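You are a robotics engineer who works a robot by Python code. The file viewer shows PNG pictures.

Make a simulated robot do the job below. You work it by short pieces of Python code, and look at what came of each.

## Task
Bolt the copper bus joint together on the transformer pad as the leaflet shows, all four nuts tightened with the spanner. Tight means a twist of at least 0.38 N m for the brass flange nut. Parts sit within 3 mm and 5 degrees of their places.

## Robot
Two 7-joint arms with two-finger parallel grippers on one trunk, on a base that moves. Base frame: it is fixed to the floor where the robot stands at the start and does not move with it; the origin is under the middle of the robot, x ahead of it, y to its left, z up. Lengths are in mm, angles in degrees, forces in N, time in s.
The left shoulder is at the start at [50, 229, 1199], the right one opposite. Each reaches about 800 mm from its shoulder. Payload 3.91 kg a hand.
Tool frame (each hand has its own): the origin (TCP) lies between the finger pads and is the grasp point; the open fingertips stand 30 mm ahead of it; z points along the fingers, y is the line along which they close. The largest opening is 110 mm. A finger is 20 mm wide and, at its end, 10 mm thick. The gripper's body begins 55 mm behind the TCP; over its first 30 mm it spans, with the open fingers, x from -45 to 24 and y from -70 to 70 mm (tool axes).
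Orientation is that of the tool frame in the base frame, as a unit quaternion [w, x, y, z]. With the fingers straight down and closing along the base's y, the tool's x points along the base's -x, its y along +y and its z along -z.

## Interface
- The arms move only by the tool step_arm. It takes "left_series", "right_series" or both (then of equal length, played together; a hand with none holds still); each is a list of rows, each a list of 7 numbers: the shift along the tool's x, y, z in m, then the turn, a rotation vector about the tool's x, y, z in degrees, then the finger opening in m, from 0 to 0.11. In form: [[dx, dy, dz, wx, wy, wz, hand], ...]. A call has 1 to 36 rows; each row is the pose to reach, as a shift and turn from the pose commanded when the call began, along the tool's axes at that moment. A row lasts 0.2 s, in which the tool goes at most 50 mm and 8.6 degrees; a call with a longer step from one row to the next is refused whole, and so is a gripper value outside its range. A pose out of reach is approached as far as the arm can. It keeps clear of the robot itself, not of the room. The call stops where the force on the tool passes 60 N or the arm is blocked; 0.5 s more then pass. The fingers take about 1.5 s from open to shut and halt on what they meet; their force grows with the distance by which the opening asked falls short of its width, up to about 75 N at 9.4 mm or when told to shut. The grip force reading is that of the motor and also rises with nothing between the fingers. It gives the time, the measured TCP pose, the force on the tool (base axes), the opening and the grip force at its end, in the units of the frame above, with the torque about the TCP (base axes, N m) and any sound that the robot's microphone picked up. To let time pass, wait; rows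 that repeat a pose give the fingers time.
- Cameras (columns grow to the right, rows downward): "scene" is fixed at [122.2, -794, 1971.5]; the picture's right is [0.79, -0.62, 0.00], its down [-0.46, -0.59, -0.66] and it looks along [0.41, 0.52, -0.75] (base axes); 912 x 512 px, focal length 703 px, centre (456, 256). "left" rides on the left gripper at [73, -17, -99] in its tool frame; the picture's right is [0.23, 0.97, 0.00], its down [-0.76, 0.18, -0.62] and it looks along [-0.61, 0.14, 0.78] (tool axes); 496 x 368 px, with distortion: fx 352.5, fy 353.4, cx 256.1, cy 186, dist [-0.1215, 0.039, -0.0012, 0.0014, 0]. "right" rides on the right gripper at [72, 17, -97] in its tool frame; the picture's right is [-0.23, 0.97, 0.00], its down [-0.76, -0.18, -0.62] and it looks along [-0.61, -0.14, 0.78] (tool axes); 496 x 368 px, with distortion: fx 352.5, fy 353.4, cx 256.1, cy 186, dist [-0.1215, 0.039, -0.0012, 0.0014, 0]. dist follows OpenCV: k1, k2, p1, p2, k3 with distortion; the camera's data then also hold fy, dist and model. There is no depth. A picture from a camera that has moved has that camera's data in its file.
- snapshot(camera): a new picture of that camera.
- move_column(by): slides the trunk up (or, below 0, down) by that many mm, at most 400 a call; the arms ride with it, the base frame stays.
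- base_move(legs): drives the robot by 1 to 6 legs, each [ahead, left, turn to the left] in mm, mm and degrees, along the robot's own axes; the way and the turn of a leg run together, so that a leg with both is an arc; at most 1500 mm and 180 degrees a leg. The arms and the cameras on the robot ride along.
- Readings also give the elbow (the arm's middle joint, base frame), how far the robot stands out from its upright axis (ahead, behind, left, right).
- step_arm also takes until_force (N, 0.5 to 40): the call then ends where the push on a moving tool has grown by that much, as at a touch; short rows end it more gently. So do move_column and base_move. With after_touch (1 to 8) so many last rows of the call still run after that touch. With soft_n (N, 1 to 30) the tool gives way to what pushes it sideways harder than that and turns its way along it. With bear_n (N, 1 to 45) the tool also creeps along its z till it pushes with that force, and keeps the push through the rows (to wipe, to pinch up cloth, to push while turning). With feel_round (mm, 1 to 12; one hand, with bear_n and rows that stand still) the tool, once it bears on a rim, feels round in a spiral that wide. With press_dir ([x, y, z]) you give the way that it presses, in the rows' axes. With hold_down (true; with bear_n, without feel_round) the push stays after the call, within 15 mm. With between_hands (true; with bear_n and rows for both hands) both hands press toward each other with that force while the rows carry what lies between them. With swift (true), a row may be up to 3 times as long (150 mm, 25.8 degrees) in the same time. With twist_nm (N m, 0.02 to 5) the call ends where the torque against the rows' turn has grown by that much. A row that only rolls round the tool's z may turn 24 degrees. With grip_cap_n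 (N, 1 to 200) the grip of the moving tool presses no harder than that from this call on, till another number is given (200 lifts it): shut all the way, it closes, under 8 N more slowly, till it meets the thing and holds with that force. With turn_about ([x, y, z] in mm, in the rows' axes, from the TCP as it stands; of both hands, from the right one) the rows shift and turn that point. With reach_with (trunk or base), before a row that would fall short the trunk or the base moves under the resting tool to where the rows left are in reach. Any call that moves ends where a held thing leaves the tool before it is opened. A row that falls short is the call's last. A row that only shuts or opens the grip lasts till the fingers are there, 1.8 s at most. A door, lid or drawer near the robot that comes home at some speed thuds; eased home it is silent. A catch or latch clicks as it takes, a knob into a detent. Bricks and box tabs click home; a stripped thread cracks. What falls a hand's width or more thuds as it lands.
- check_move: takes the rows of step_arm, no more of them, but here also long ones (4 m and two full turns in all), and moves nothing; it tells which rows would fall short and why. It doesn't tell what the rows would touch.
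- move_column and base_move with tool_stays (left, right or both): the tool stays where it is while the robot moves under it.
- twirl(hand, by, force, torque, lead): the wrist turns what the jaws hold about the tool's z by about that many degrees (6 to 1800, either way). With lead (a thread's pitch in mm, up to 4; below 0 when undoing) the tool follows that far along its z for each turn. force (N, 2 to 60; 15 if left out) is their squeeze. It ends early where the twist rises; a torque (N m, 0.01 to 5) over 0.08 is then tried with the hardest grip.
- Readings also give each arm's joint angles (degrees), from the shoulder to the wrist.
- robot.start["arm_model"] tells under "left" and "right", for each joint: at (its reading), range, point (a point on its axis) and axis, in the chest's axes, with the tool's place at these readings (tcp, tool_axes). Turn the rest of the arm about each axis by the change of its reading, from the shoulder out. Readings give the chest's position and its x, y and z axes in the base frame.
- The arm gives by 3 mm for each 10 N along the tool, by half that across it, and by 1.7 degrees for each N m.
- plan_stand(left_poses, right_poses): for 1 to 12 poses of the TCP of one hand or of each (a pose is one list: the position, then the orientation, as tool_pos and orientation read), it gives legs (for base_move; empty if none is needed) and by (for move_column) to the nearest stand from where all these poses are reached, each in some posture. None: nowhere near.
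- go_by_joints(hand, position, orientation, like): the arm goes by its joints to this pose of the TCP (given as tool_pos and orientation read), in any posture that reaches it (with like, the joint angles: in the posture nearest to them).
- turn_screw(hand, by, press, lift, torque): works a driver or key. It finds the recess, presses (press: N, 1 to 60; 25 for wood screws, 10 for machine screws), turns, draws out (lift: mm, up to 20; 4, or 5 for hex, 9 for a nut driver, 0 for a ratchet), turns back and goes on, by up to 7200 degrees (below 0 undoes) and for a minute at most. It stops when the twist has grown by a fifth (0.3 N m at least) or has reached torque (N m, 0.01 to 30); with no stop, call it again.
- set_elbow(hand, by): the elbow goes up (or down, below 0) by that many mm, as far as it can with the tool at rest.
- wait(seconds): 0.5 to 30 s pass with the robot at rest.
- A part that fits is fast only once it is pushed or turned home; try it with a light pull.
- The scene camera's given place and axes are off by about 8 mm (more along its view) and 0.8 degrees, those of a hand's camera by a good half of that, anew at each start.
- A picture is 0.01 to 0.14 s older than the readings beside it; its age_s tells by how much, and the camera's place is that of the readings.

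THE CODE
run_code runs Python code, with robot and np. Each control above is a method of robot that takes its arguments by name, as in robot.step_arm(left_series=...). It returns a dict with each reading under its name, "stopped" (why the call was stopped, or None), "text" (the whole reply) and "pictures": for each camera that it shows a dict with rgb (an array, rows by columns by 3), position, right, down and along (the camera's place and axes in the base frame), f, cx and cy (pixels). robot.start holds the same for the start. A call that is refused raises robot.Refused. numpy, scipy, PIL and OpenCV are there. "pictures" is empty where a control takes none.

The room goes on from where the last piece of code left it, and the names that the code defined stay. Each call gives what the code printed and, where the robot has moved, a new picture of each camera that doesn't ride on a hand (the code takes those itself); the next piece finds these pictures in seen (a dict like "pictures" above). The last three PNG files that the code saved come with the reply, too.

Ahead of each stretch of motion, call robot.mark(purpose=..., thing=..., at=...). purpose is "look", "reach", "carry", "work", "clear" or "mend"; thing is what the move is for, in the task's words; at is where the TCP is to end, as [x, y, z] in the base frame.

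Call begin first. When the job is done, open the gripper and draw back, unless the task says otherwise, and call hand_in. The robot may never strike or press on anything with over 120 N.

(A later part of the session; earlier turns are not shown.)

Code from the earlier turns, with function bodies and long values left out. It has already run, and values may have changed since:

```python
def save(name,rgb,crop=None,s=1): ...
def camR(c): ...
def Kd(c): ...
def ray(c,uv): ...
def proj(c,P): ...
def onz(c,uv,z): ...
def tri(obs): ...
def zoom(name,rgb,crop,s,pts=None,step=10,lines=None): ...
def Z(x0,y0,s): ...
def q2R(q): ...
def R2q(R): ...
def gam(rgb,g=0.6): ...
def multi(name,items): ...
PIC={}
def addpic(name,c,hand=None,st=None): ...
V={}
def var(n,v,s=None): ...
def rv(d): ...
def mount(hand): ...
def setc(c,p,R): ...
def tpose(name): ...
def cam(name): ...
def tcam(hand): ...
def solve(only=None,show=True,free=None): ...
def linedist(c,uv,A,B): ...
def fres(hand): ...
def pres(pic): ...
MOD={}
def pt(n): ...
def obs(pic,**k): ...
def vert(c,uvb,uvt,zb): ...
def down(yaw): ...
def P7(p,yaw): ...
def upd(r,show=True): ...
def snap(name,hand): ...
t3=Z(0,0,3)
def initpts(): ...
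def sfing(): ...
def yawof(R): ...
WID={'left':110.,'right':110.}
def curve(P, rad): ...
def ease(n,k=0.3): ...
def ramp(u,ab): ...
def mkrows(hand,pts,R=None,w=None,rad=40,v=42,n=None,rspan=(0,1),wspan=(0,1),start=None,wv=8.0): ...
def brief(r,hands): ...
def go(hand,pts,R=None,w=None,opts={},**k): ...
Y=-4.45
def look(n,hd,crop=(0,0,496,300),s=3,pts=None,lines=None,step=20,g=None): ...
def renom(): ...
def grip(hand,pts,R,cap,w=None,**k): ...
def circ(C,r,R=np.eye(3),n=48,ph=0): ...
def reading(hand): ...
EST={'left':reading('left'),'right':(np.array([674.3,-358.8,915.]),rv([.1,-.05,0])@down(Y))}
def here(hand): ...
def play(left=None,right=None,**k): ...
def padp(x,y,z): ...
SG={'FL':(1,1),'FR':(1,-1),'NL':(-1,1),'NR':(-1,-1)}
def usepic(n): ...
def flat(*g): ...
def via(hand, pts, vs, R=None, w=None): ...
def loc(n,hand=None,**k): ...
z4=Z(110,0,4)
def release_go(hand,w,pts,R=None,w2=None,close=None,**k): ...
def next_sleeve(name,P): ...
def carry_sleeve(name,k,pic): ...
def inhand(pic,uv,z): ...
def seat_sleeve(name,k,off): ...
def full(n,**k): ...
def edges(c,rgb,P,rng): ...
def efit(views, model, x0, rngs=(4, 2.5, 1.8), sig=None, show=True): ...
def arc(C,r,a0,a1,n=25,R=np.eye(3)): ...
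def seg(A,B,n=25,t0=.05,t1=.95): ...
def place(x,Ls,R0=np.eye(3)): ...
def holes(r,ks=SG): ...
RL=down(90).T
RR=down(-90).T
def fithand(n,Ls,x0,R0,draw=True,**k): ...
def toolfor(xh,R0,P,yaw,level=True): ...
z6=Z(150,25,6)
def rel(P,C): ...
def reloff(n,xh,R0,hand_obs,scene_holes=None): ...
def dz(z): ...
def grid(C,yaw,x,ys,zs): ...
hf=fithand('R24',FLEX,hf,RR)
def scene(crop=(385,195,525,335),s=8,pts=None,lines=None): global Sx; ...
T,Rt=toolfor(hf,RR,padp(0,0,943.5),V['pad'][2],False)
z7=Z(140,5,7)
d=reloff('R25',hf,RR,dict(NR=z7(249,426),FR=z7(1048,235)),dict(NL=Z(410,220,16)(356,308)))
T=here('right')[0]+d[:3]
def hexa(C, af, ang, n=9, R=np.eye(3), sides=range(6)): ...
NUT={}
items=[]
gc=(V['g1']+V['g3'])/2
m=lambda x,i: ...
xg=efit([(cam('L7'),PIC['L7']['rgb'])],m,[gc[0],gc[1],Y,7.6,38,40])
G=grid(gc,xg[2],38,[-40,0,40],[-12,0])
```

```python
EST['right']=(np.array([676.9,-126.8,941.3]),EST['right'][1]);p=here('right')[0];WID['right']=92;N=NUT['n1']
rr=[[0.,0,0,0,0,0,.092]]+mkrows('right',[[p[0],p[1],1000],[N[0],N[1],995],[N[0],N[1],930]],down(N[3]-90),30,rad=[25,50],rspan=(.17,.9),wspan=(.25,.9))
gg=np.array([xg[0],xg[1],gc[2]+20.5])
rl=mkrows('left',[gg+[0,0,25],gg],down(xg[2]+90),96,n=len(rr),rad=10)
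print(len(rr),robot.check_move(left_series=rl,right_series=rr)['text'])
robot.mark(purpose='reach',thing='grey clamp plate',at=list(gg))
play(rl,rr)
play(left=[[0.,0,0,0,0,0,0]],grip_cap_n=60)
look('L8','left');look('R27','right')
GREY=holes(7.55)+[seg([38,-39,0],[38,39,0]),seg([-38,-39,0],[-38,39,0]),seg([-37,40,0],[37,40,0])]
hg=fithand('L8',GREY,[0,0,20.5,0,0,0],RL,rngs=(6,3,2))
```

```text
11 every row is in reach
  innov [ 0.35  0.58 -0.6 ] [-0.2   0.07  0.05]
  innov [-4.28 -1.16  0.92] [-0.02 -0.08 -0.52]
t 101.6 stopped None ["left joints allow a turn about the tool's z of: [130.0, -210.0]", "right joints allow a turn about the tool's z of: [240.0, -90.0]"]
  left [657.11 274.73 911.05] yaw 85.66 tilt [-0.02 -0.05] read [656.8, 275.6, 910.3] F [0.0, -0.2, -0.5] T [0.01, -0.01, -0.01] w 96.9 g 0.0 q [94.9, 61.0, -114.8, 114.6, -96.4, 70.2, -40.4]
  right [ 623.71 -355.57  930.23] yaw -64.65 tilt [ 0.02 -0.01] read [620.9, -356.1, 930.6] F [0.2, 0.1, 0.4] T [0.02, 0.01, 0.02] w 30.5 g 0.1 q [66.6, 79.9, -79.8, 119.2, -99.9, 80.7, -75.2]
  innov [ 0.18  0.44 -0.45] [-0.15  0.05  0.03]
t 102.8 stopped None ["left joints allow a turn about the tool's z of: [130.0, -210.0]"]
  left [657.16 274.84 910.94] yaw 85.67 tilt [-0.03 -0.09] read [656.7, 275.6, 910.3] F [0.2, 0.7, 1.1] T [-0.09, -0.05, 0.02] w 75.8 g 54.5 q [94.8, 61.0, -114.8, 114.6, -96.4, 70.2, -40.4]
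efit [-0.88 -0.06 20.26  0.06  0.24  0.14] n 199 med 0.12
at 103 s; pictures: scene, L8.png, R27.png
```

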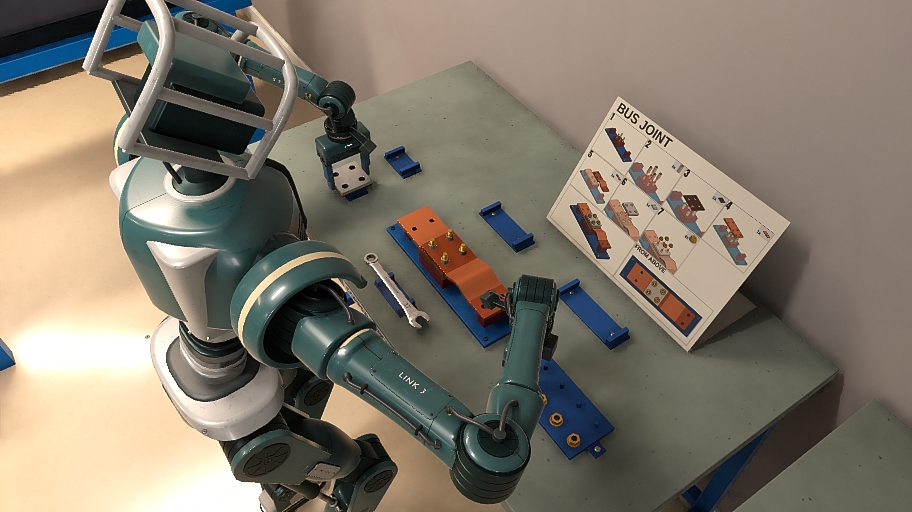

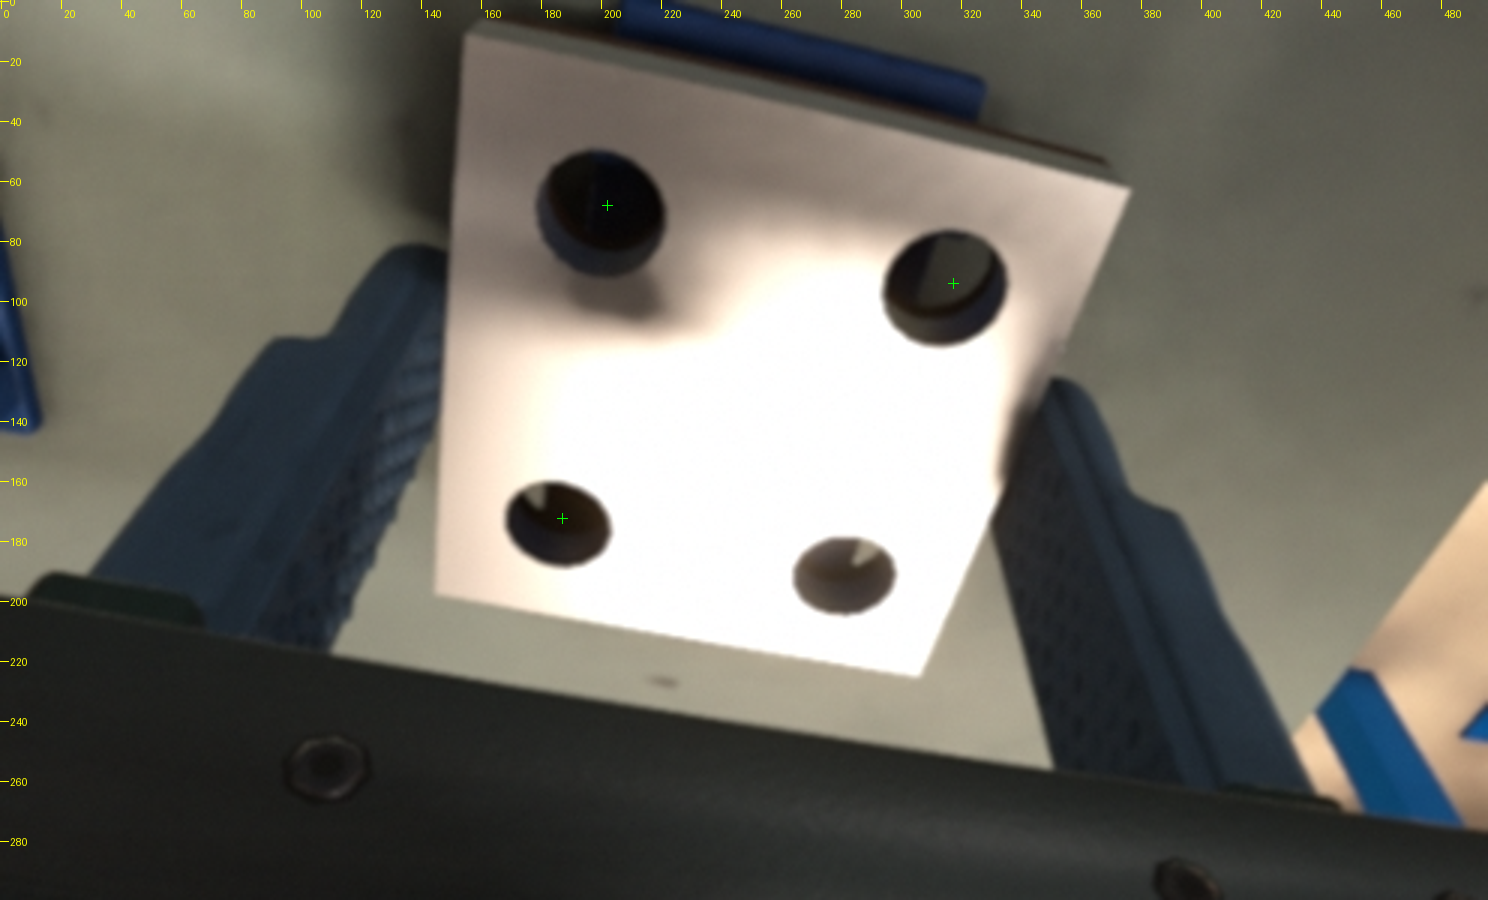

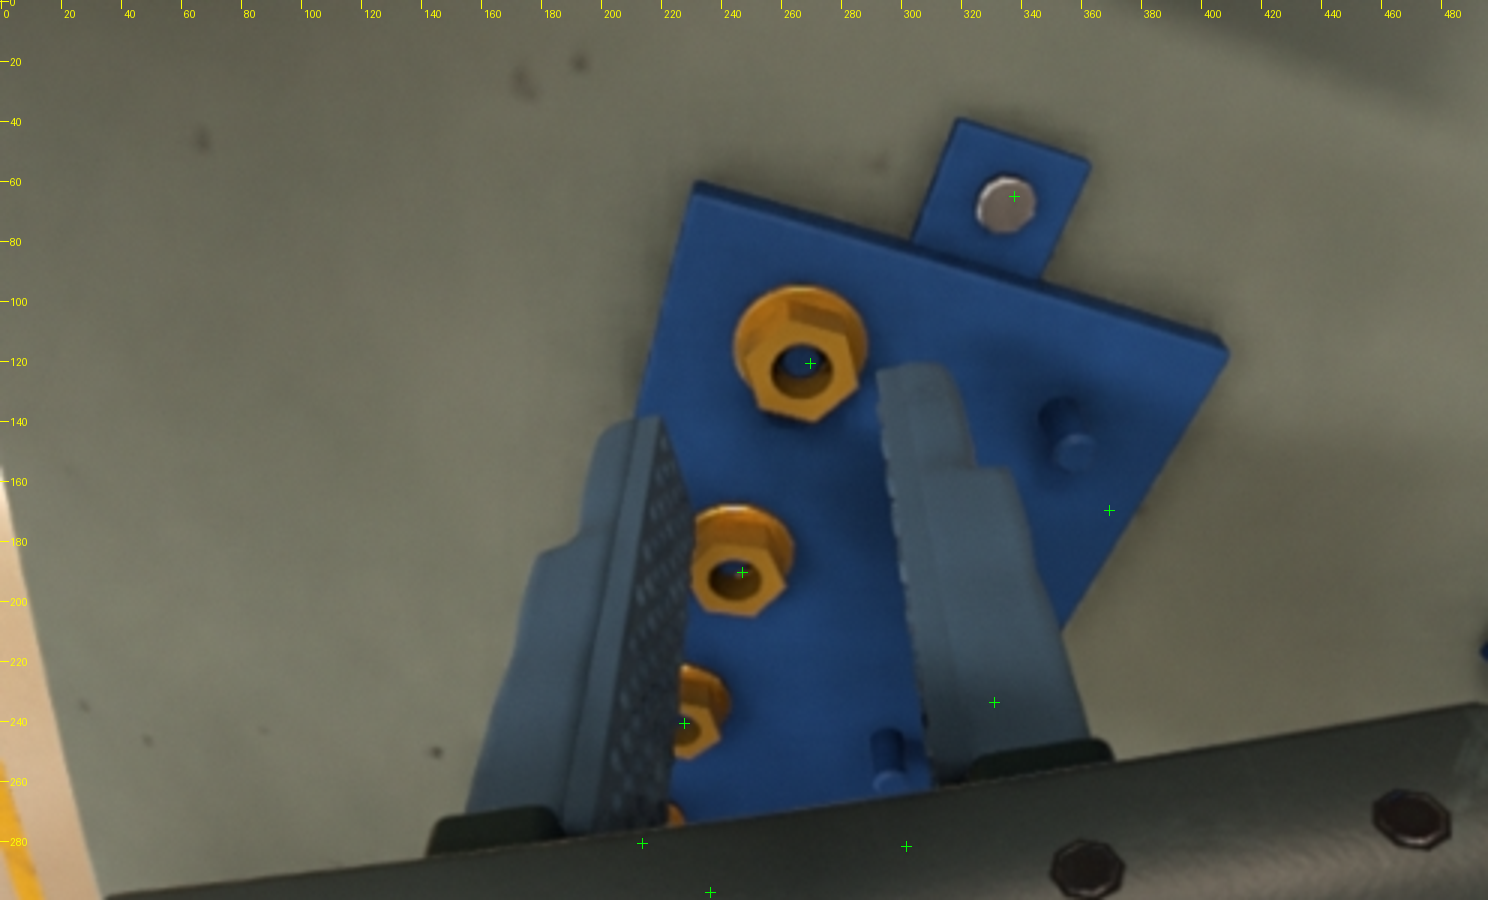

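```python
Rl=down(xg[2]+90);EST['left']=(np.array([xg[0],xg[1],gc[2]])-Rl@hg[:3],Rl)
T,Rt=toolfor(hg,RL,padp(0,-.8,960.5),V['pad'][2],False);print(T,yawof(Rt))
p=here('left')[0]
robot.mark(purpose='carry',thing='grey clamp plate',at=list(T))
go('left',[[p[0],p[1],995],[T[0],T[1],995],T],Rt,rad=[65,14],v=36)
look('L9','left');full('L9',lines=[proj(tcam('left'),l) for l in place(hg,GREY,RL)])
hg=fithand('L9',GREY,hg,RL)
scene((405,200,495,290),11,pts=[pt('s'+k)+[0,0,17.3] for k in SG])
```

```text
[681.89 -59.24 980.76] 85.58714326705244
  innov [-0.16  0.49 -1.47] [-0.27  0.11  0.12]
t 106.3 stopped None ["left joints allow a turn about the tool's z of: [160.0, -190.0]"]
  left [681.85 -59.12 980.39] yaw 85.62 tilt [-0.03 -0.07] read [681.5, -58.0, 980.4] F [0.2, 0.3, -3.9] T [0.0, -0.03, 0.0] w 75.8 g 54.5 q [96.5, 3.8, -102.8, 87.1, -82.6, 77.8, -12.7]
efit [-0.88 -0.04 20.28  0.02 -0.01  0.  ] n 199 med 0.20
at 106 s; pictures: scene, L9.png, s.png
```

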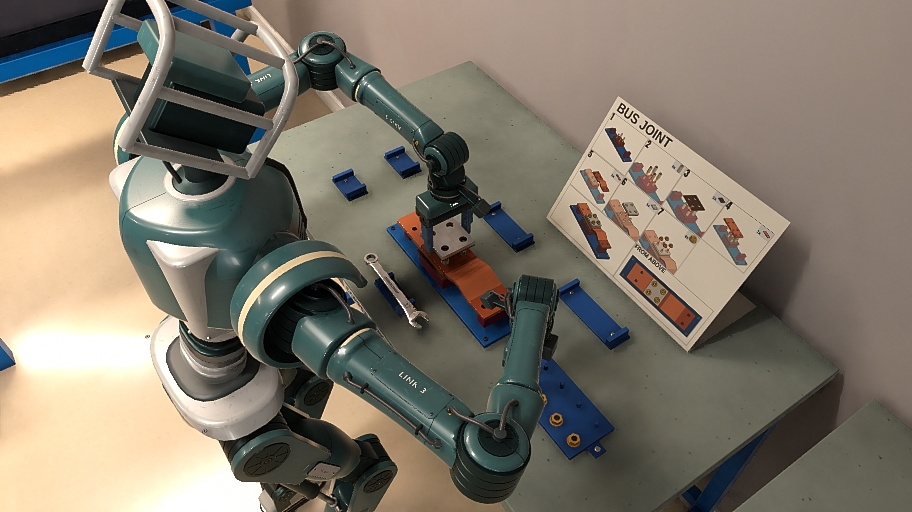

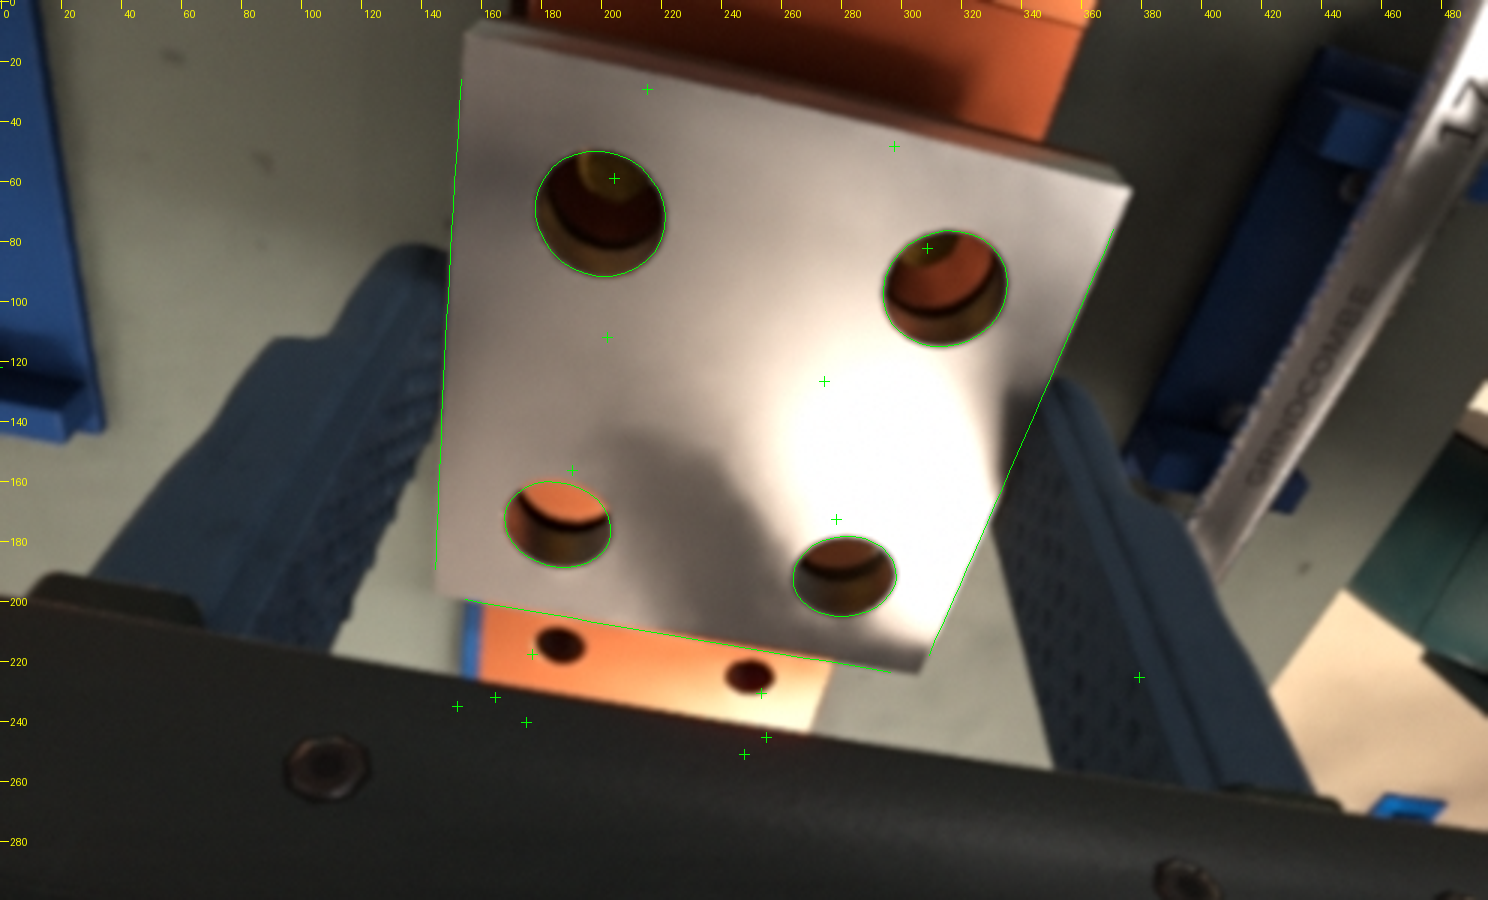

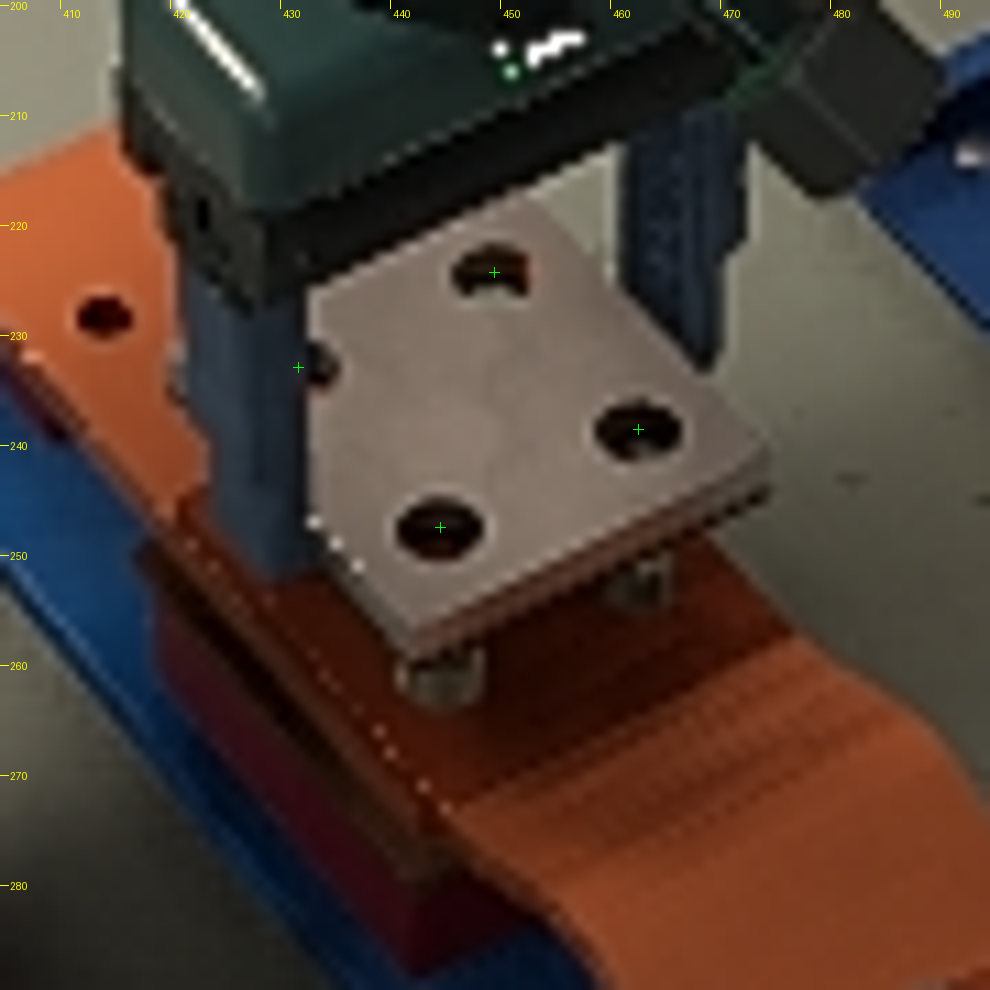

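```python
MOD['h1']=lambda:padp(21,92,912.7);MOD['h2']=lambda:padp(-21,92,912.7)
loc('L9','left',sFR=t3(618,170),sNR=t3(925,238),h1=t3(561,646),h2=t3(749,677))
T,Rt=toolfor(hg,RL,padp(0,0,945),V['pad'][2],False)
play(left=via('left',[T+[0,0,12],T+[0,0,7],T],[2,2,3.5],Rt),until_force=6)
look('L10','left',(150,25,360,215),6,step=10,pts=[pt('s'+k) for k in SG])
```

```text
loc L9 [681.9  -58.53 980.58] yaw 85.58 [-0.02 -0.33] e [ 0.06  0.6   1.84 -0.04 -0.02 -0.13] rms px 0.28
  innov [-0.27  1.24 -0.37] [ 0.23 -0.26 -0.02]
t 108.2 stopped None ["left joints allow a turn about the tool's z of: [160.0, -210.0]"]
  left [681.91 -58.14 965.19] yaw 85.62 tilt [0.06 0.06] read [680.5, -56.0, 965.2] F [-0.5, 1.0, -3.9] T [0.02, -0.01, 0.01] w 75.8 g 54.1 q [95.2, 3.4, -104.1, 86.8, -84.1, 76.8, -12.4]
at 108 s; pictures: scene, L10.png
```

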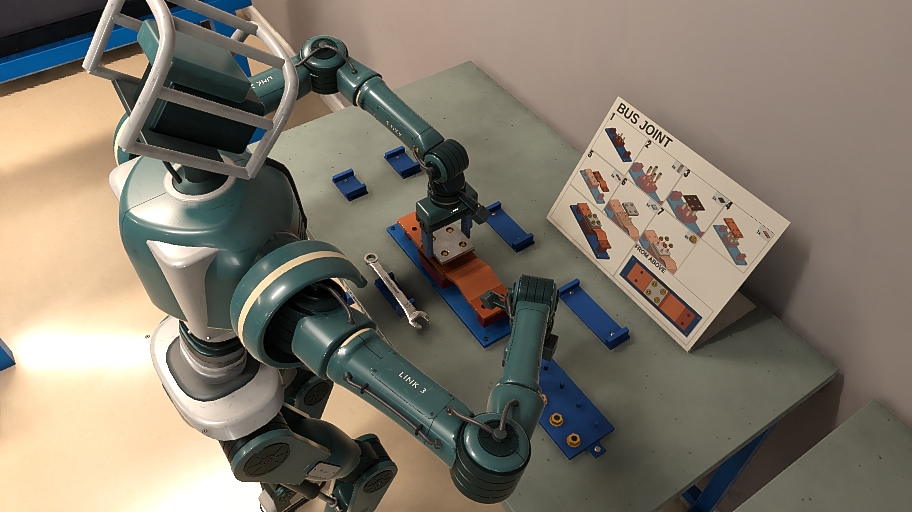

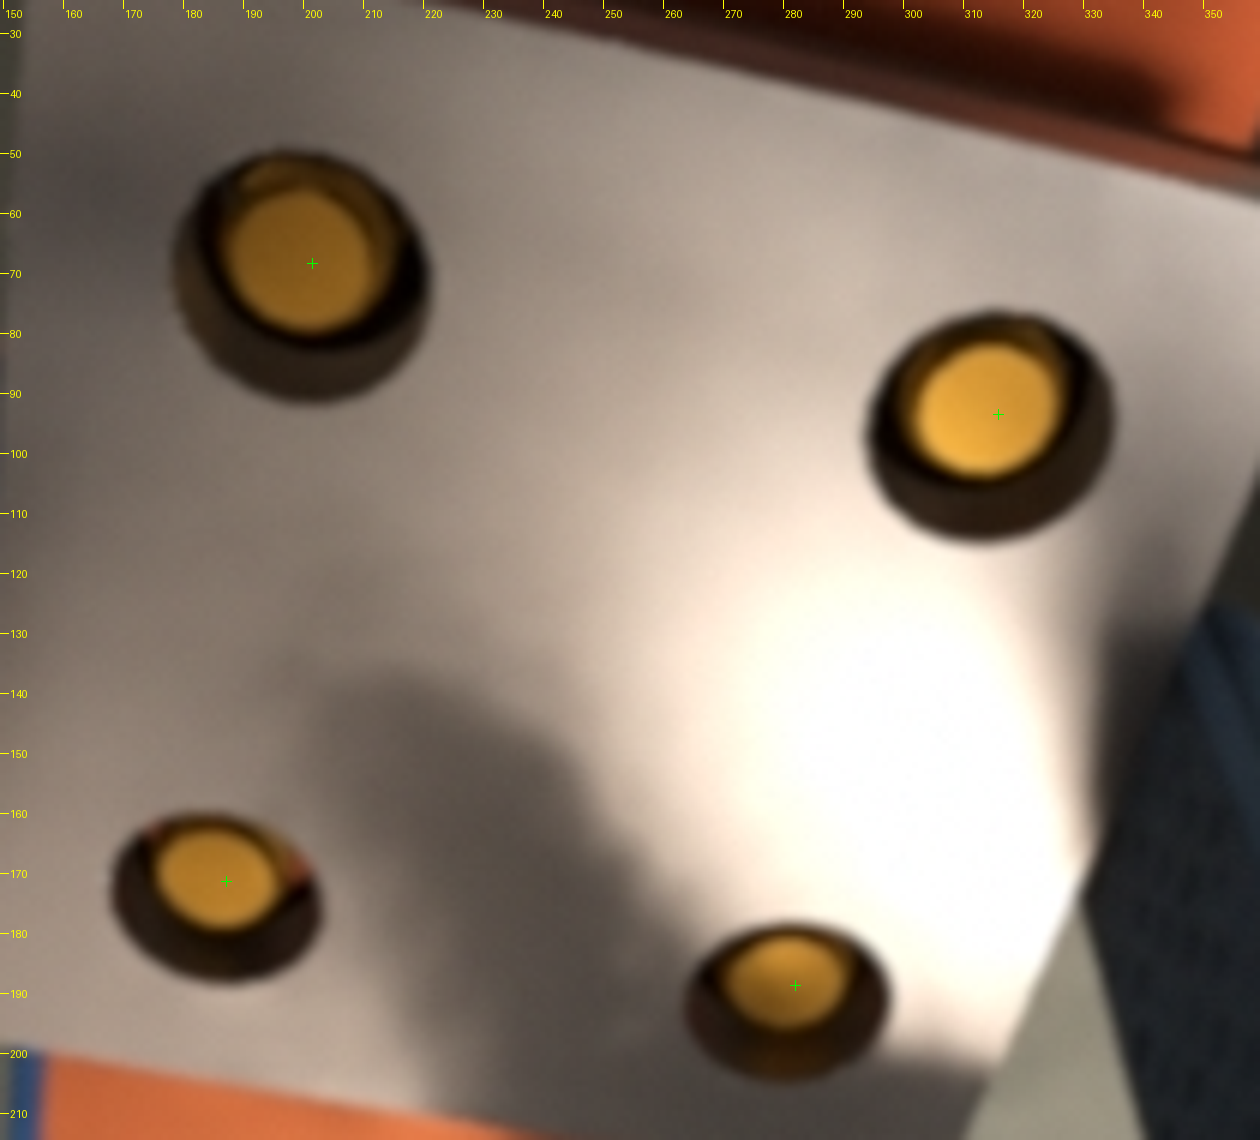

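```python
hg=fithand('L10',GREY,hg,RL)
hs=fithand('L10',holes(4.3),[-.5,0,22.5,0],RL)
loc('L10','left',sFR=z6(299,261),sNR=z6(986,410),sFL=z6(216,879),sNL=z6(785,982))
tp,tR=tpose('L10');print('studs in tool',tR.T@(padp(0,0,V['pad'][3])-tp))
d=(hs[:3]+tR.T@(padp(0,0,V['pad'][3])-tp))/2-hg[:3];print(d)
T=tp+tR@d
play(left=via('left',[dz(944),dz(939),dz(935),dz(931.3)],[1.5,1.3,2,1.3]),until_force=8)
look('L11','left')
```

```text
efit [-0.9  -0.04 20.28 -0.04  0.13 -0.03] n 198 med 0.19
efit [-0.47 -0.22 22.16 -0.05] n 124 med 0.24
loc L10 [681.54 -57.74 964.87] yaw 85.61 [0.27 0.19] e [-0.77  0.06  0.09  0.01  0.03 -0.03] rms px 0.10
studs in tool [-0.13 -0.43 21.71]
[ 0.6  -0.28  1.66]
  innov [0.04 0.13 1.48] [-0.18  0.22  0.02]
t 110.4 stopped None ["left joints allow a turn about the tool's z of: [160.0, -210.0]"]
  left [681.8  -58.32 951.72] yaw 85.61 tilt [0.21 0.14] read [681.4, -57.2, 952.9] F [0.7, 0.9, 1.1] T [-0.13, 0.2, -0.06] w 75.8 g 54.7 q [94.0, 3.1, -104.8, 86.1, -84.9, 75.8, -12.7]
at 110 s; pictures: scene, L11.png
```

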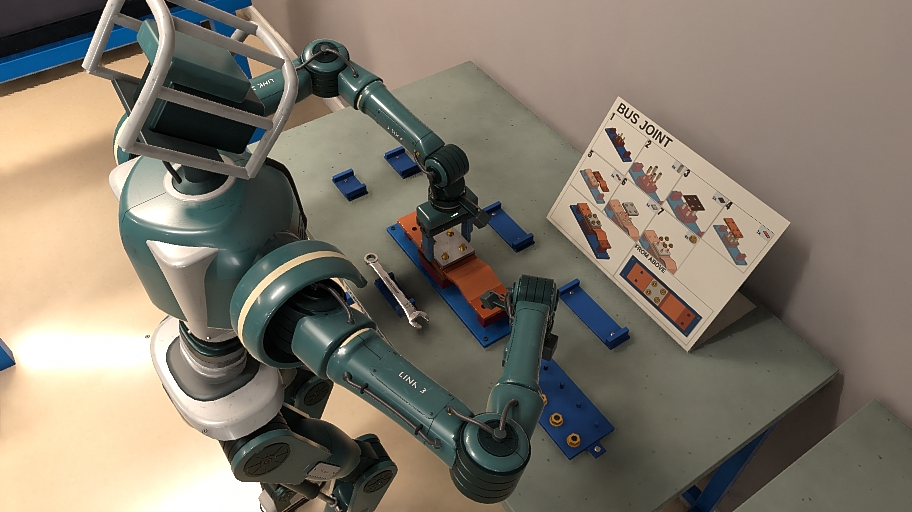

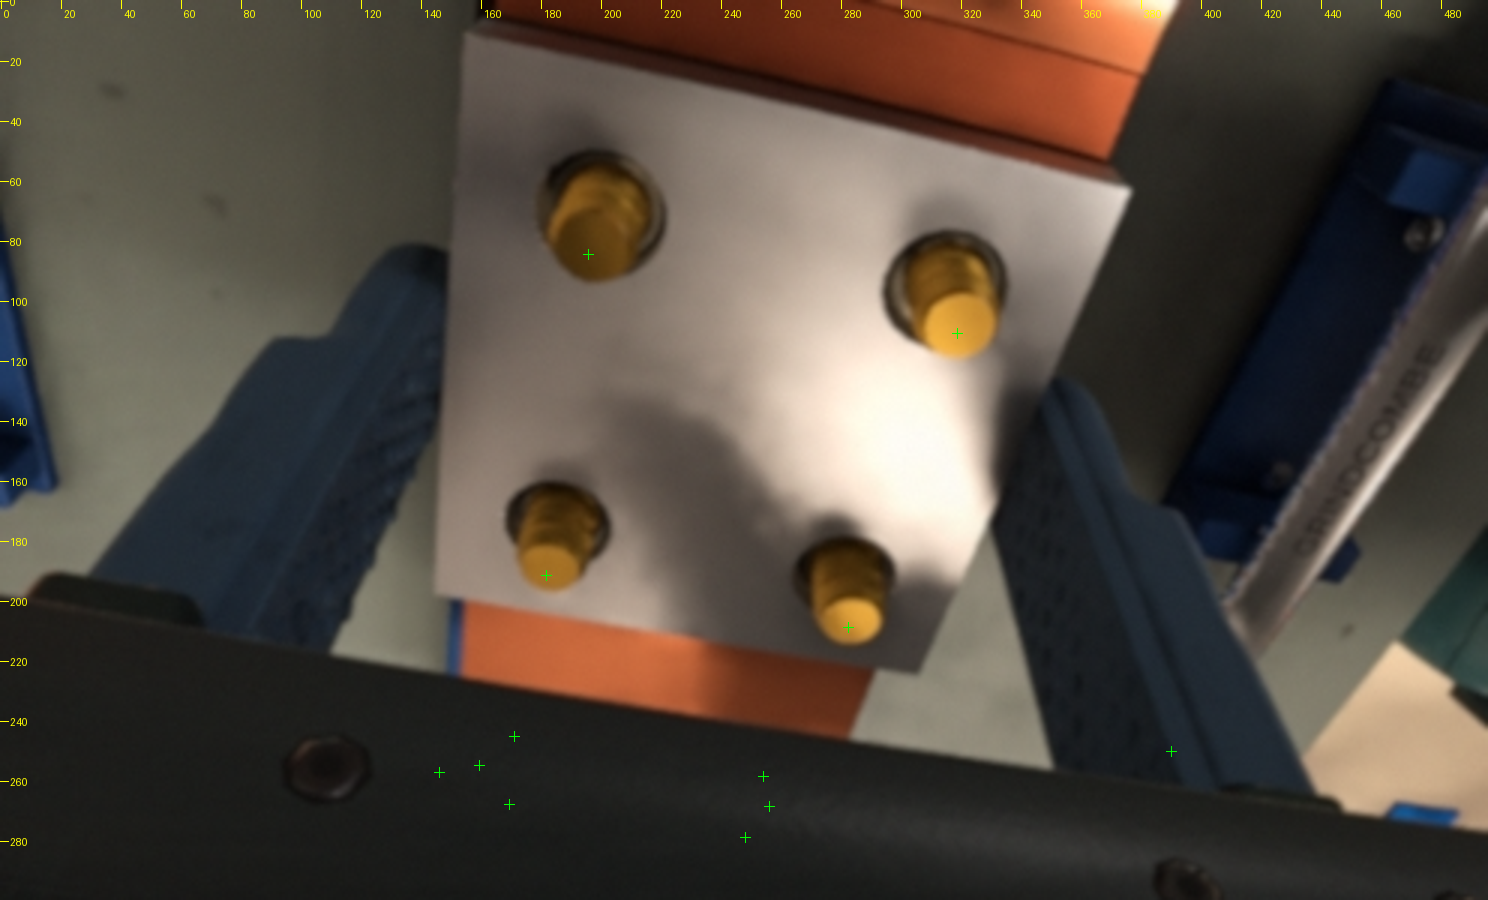

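```python
hs=fithand('L11',holes(4.3),[-.5,0,10.5,0],RL)
loc('L11',sFR=t3(593,245),sNR=t3(960,326),sFL=t3(550,568),sNL=t3(852,621))
obs('R27',n1=t3(802,371),n2=t3(735,580),tab=t3(1006,206),pg1=t3(1074,452))
loc('R27','right')
c=cam('R27');z=V['n1'][2]
m=lambda x,i:hexa([x[0],x[1],z],x[3],x[2])+[circ([x[0],x[1],z],x[4])]
x=efit([(c,PIC['R27']['rgb'])],m,[*NUT['n1'][:2],25.5,17,5]);N=np.array([x[0],x[1],z,x[2]])
print('tray top',tri([(c,t3(1230,354)),(cam('R6'),t3(1186,437))]))
xf=efit([(c,PIC['R27']['rgb'])],lambda x,i:[arc([N[0],N[1],z-x[0]],x[1],20,205)],[10,11])
p=here('left')[0];WID['left']=90
rl=[[0.,0,0,0,0,0,.090]]+mkrows('left',[[p[0],p[1],1010],[590,200,1010]],down(Y+90),40,rad=30,wspan=(.2,1))
T=np.array([N[0],N[1],z+23.3])
rr=mkrows('right',[T+[0,0,15],T],down(N[3]-90),30,n=len(rl),rad=8)
robot.mark(purpose='reach',thing='first brass flange nut',at=list(T))
play(rl,rr)
look('R28','right')
```

```text
efit [-0.86  0.48 10.95 -0.41] n 123 med 0.41
loc L11 [682.33 -58.05 953.58] yaw 85.65 [ 0.1  -0.09] e [ 0.29  0.69  0.79 -0.02 -0.03  0.02] rms px 0.21
loc R27 [ 621.19 -355.1   930.93] yaw -65.01 [ 0.17 -0.01] e [ 1.05  1.37 -0.6   0.06 -0.03  0.02] rms px 0.20
efit [ 624.78 -355.56   26.29   17.34    5.21] n 100 med 0.10
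tray top (array([ 700.04, -340.41,  866.82]), array([0.14, 0.14]))
efit [ 8.38 11.74] n 25 med 0.12
  innov [ 1.11 -2.16  0.94] [ 0.18  0.09 -0.13]
  innov [ 0.54 -0.73  0.52] [-0.07 -0.04  0.35]
t 113.5 stopped None ["left joints allow a turn about the tool's z of: [150.0, -190.0]", "right joints allow a turn about the tool's z of: [250.0, -90.0]"]
  left [ 590.28  199.46 1010.24] yaw 85.52 tilt [-0.02  0.05] read [590.5, 197.2, 1011.1] F [-1.2, 0.3, 0.2] T [-0.01, 0.0, 0.02] w 40.2 g 0.0 q [105.6, 56.7, -106.9, 132.4, -86.2, 81.7, -20.6]
  right [ 624.92 -355.74  899.97] yaw -63.62 tilt [ 0.01 -0.02] read [624.2, -356.9, 900.7] F [-0.3, -0.5, 0.0] T [0.01, -0.03, 0.0] w 30.5 g 0.1 q [63.5, 77.8, -81.8, 116.2, -103.1, 76.6, -76.9]
at 113 s; pictures: scene, R28.png
```

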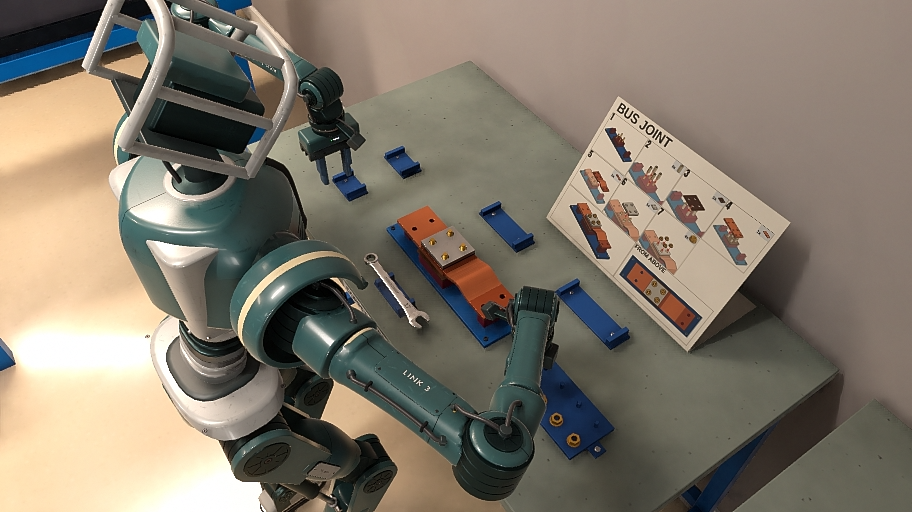

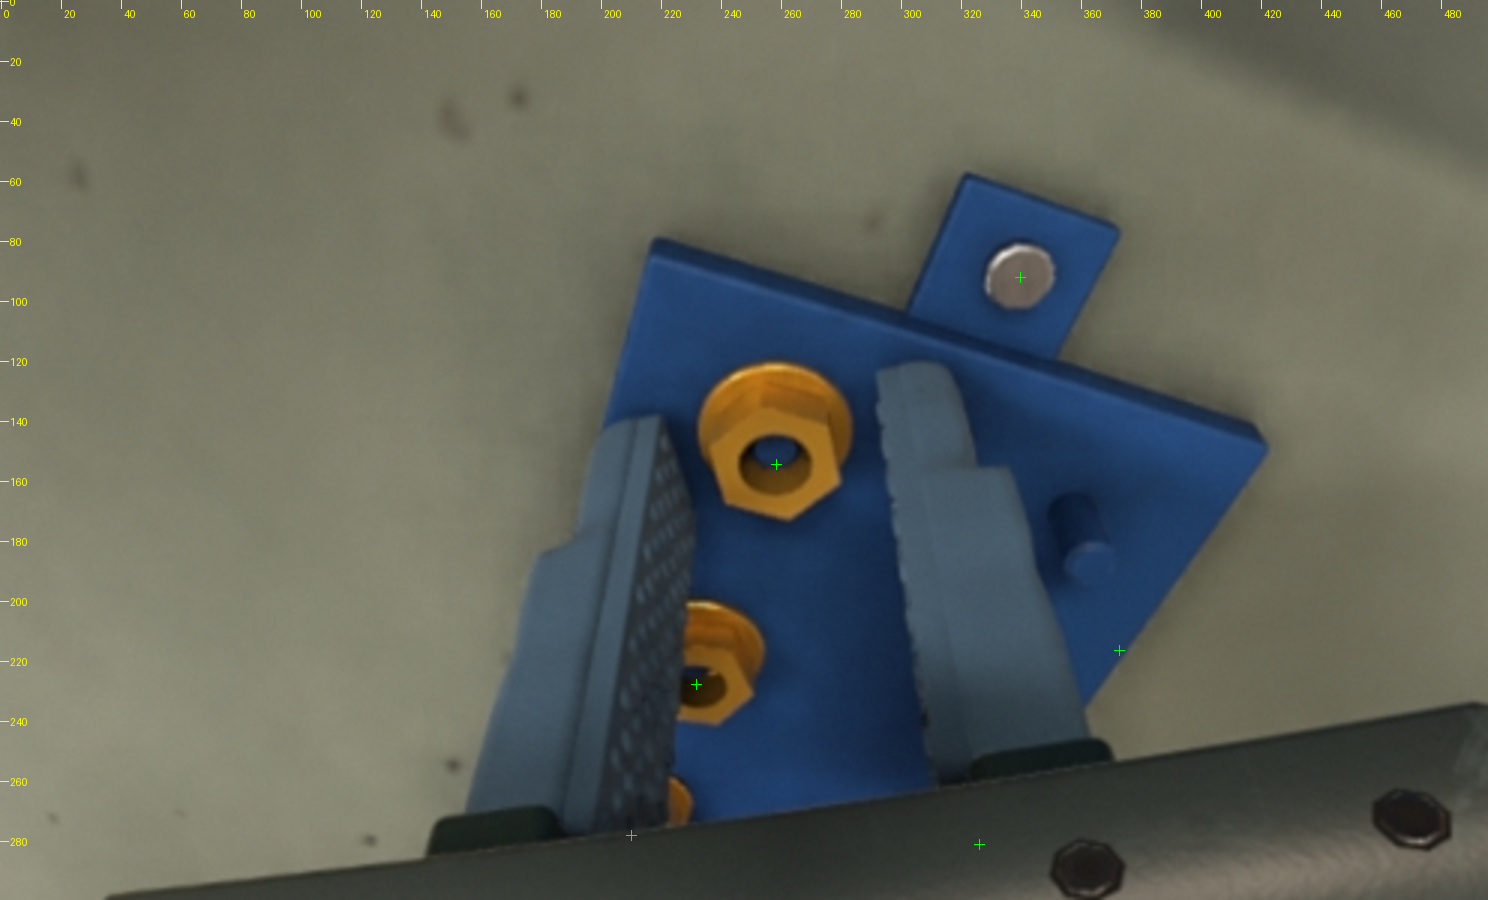

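```python
var('tc1',[700.04,-340.41,866.82]);obs('R6',tc1=t3(1186,437));obs('R27',tc1=t3(1230,354),tc2=t3(692,193));obs('R28',tc2=t3(650,254));initpts();print(V['tc2'])
loc('R28','right',n1=t3(776,465),tab=t3(1020,277),pg1=t3(1088,564),tc1=t3(1269,449))
tp,tR=tpose('R28');print('nut in tool',tR.T@(N[:3]-tp))
play(right=[[0.,0,0,0,0,0,0]],grip_cap_n=30)
look('R29','right',(215,105,305,195),9,step=10)
def fitnut(n,zt,x0=(0,-.3,30)):
    tc=tcam(PIC[n]['hand'])
    return efit([(tc,PIC[n]['rgb'])],lambda x,i:hexa([x[0],x[1],zt],17.15,x[2],sides=(0,2,3,5))+[circ([x[0],x[1],zt],5.22)],x0)
zt_=(tR.T@(N[:3]-tp))[2];hn=fitnut('R29',zt_)
```

```text
[ 601.57 -332.36  867.24]
loc R28 [ 625.99 -356.11  899.9 ] yaw -63.33 [ 0.02 -0.07] e [ 0.11 -0.12 -0.3   0.01  0.   -0.02] rms px 0.23
nut in tool [ 1.06 -0.83 23.35]
  innov [-0.8  -0.19  0.64] [-0.01 -0.02 -0.03]
t 115.3 stopped None ["right joints allow a turn about the tool's z of: [250.0, -90.0]"]
  right [ 625.79 -356.16  900.06] yaw -63.34 tilt [ 0.02 -0.07] read [624.1, -356.9, 900.8] F [0.8, 0.4, 0.0] T [0.0, -0.01, -0.01] w 16.1 g 27.1 q [63.4, 77.8, -81.7, 116.2, -103.1, 76.7, -76.9]
efit [ 1.14 -0.36 29.87] n 85 med 0.10
at 115 s; pictures: scene, R29.png
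```

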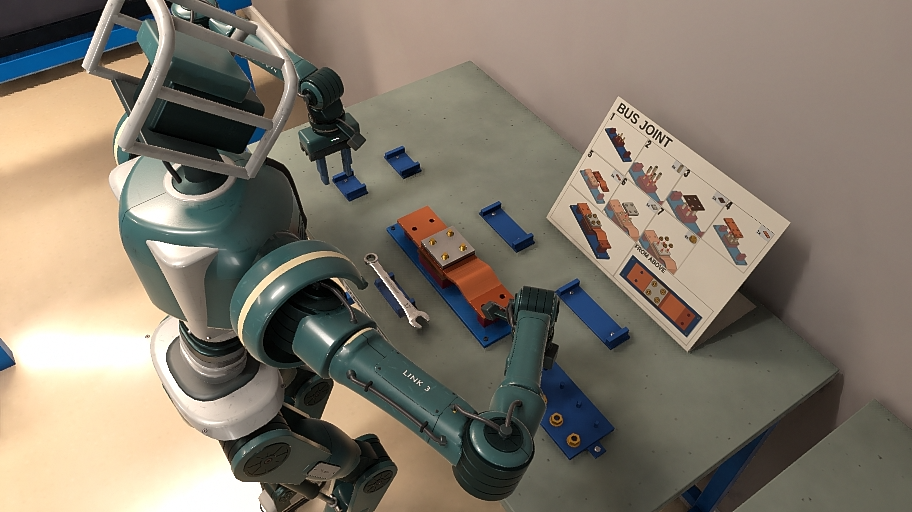

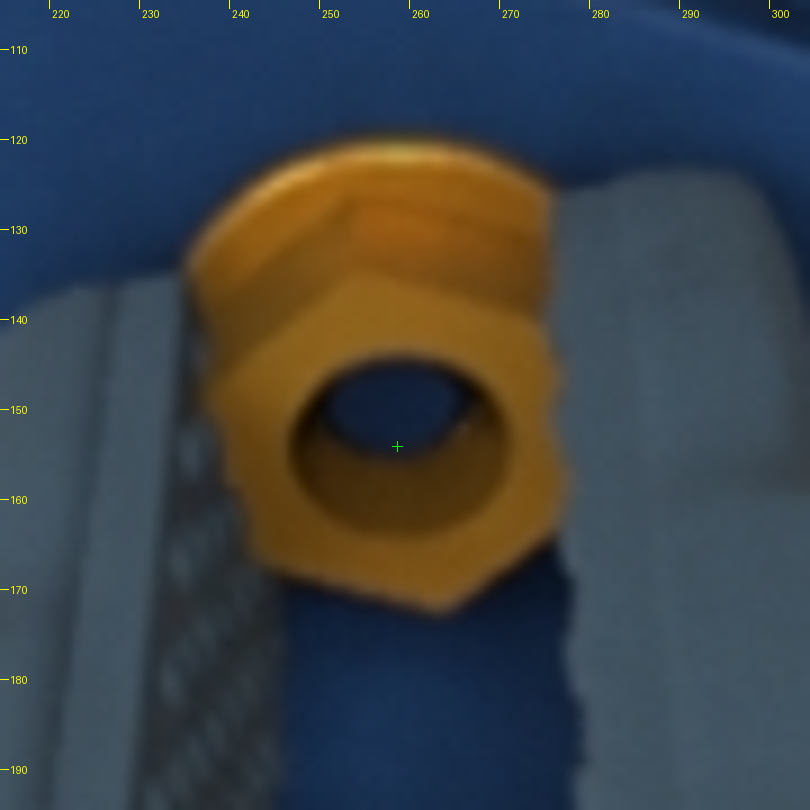

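```python
def carry_nut(name,k,off,pic,yaw=45):
    p=here('right')[0];R=down(yaw);T=pt('s'+k)+[0,0,10+6]-R@off
    robot.mark(purpose='carry',thing=name,at=list(T))
    go('right',[[p[0],p[1],1000],[T[0],T[1],1000],T],R,rad=[60,18],rspan=(.06,.97))
    look(pic,'right',(110,0,430,260),4,pts=[pt('s'+k) for k in SG]+[pt('h1'),pt('h2')]+[padp(38*s[0],40*s[1],933.2) for s in SG.values()])
off=np.array([hn[0],hn[1],zt_])
EST['right']=tpose('R28')
carry_nut('first brass flange nut','FL',off,'R30')
hn=fitnut('R30',zt_,hn)
```

```text
innov [ 0.64  0.8  -1.46] [-0.08  0.18  0.  ]
t 119.5 stopped None ["right joints allow a turn about the tool's z of: [330.0, -20.0]"]
  right [705.45 -35.   982.15] yaw 45.00 tilt [-0.04 -0.02] read [707.1, -33.8, 981.4] F [-0.5, -0.8, -1.0] T [0.0, -0.05, 0.0] w 16.1 g 27.1 q [79.8, 20.2, -82.1, 94.9, -99.0, 95.3, -151.2]
efit [ 1.18 -0.44 29.64] n 84 med 0.16
at 120 s; pictures: scene, R30.png
```

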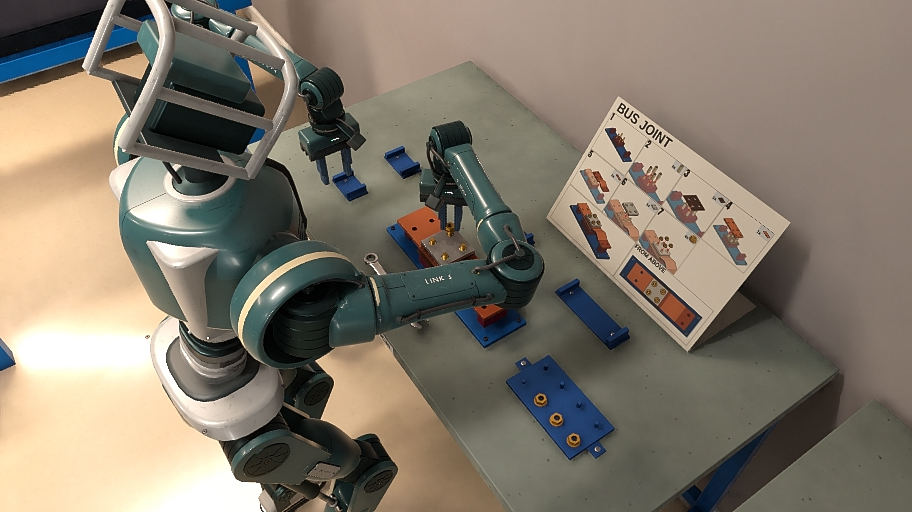

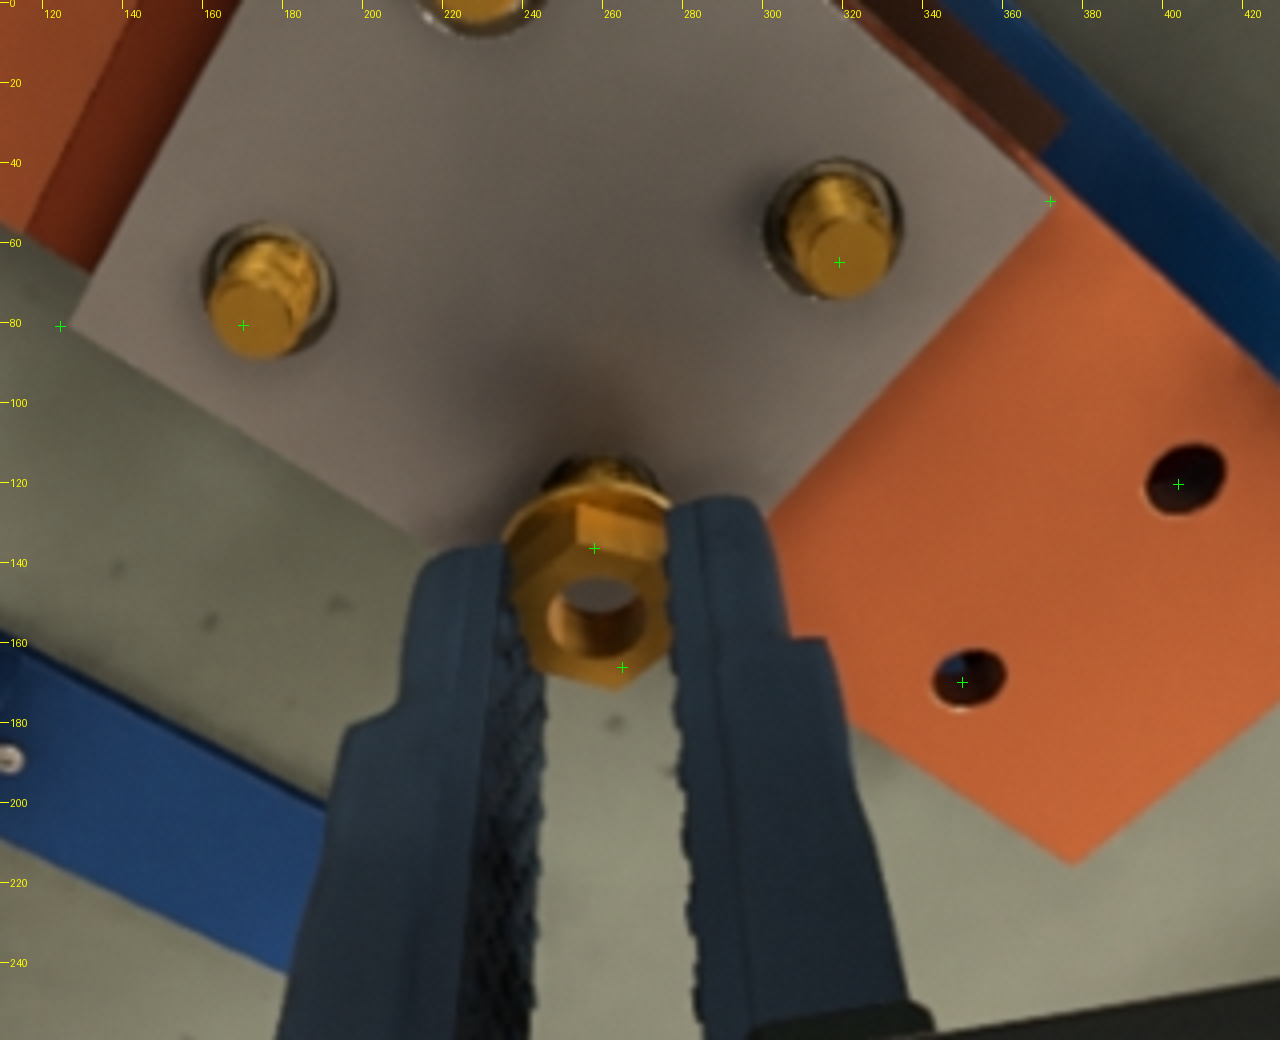

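```python
loc('R30','right',sFR=z4(253,321),sNL=z4(848,260),h1=z4(969,679),h2=z4(1184,480))
tp,tR=tpose('R30');print('nut-stud',tp+tR@(off+[0,0,10])-pt('sFL'))
def set_nut(k,off,depth=3.5):
    tp,tR=here('right');T=pt('s'+k)-tR@(off+[0,0,10])
    return play(right=via('right',[T+[0,0,2],T-[0,0,depth]],[2,.9]),until_force=3)
set_nut('FL',off)
def looknut(pic): look(pic,'right',(110,0,430,260),4,pts=[pt('s'+k) for k in SG]+[pt('h1'),pt('h2')]+[padp(38*s[0],40*s[1],933.2) for s in SG.values()])
looknut('R31');fitnut('R31',zt_,hn)
```

```text
loc R30 [705.99 -35.37 981.43] yaw 45.03 [-0.13 -0.07] e [ 0.66 -0.68  0.56  0.01 -0.03 -0.02] rms px 0.16
nut-stud [ 0.63 -0.22  4.92]
  innov [ 0.56  1.43 -0.51] [ 0.12  0.1  -0.07]
t 121.6 stopped None ["right joints allow a turn about the tool's z of: [330.0, -20.0]"]
  right [705.5  -34.8  972.88] yaw 45.01 tilt [-0.15 -0.04] read [704.8, -34.5, 972.1] F [0.4, 1.7, -1.3] T [0.1, -0.06, 0.03] w 16.5 g 27.6 q [79.0, 20.3, -82.6, 95.1, -99.8, 94.4, -151.1]
efit [ 1.19 -0.33 30.35] n 85 med 0.10
at 122 s; pictures: scene, R31.png
```

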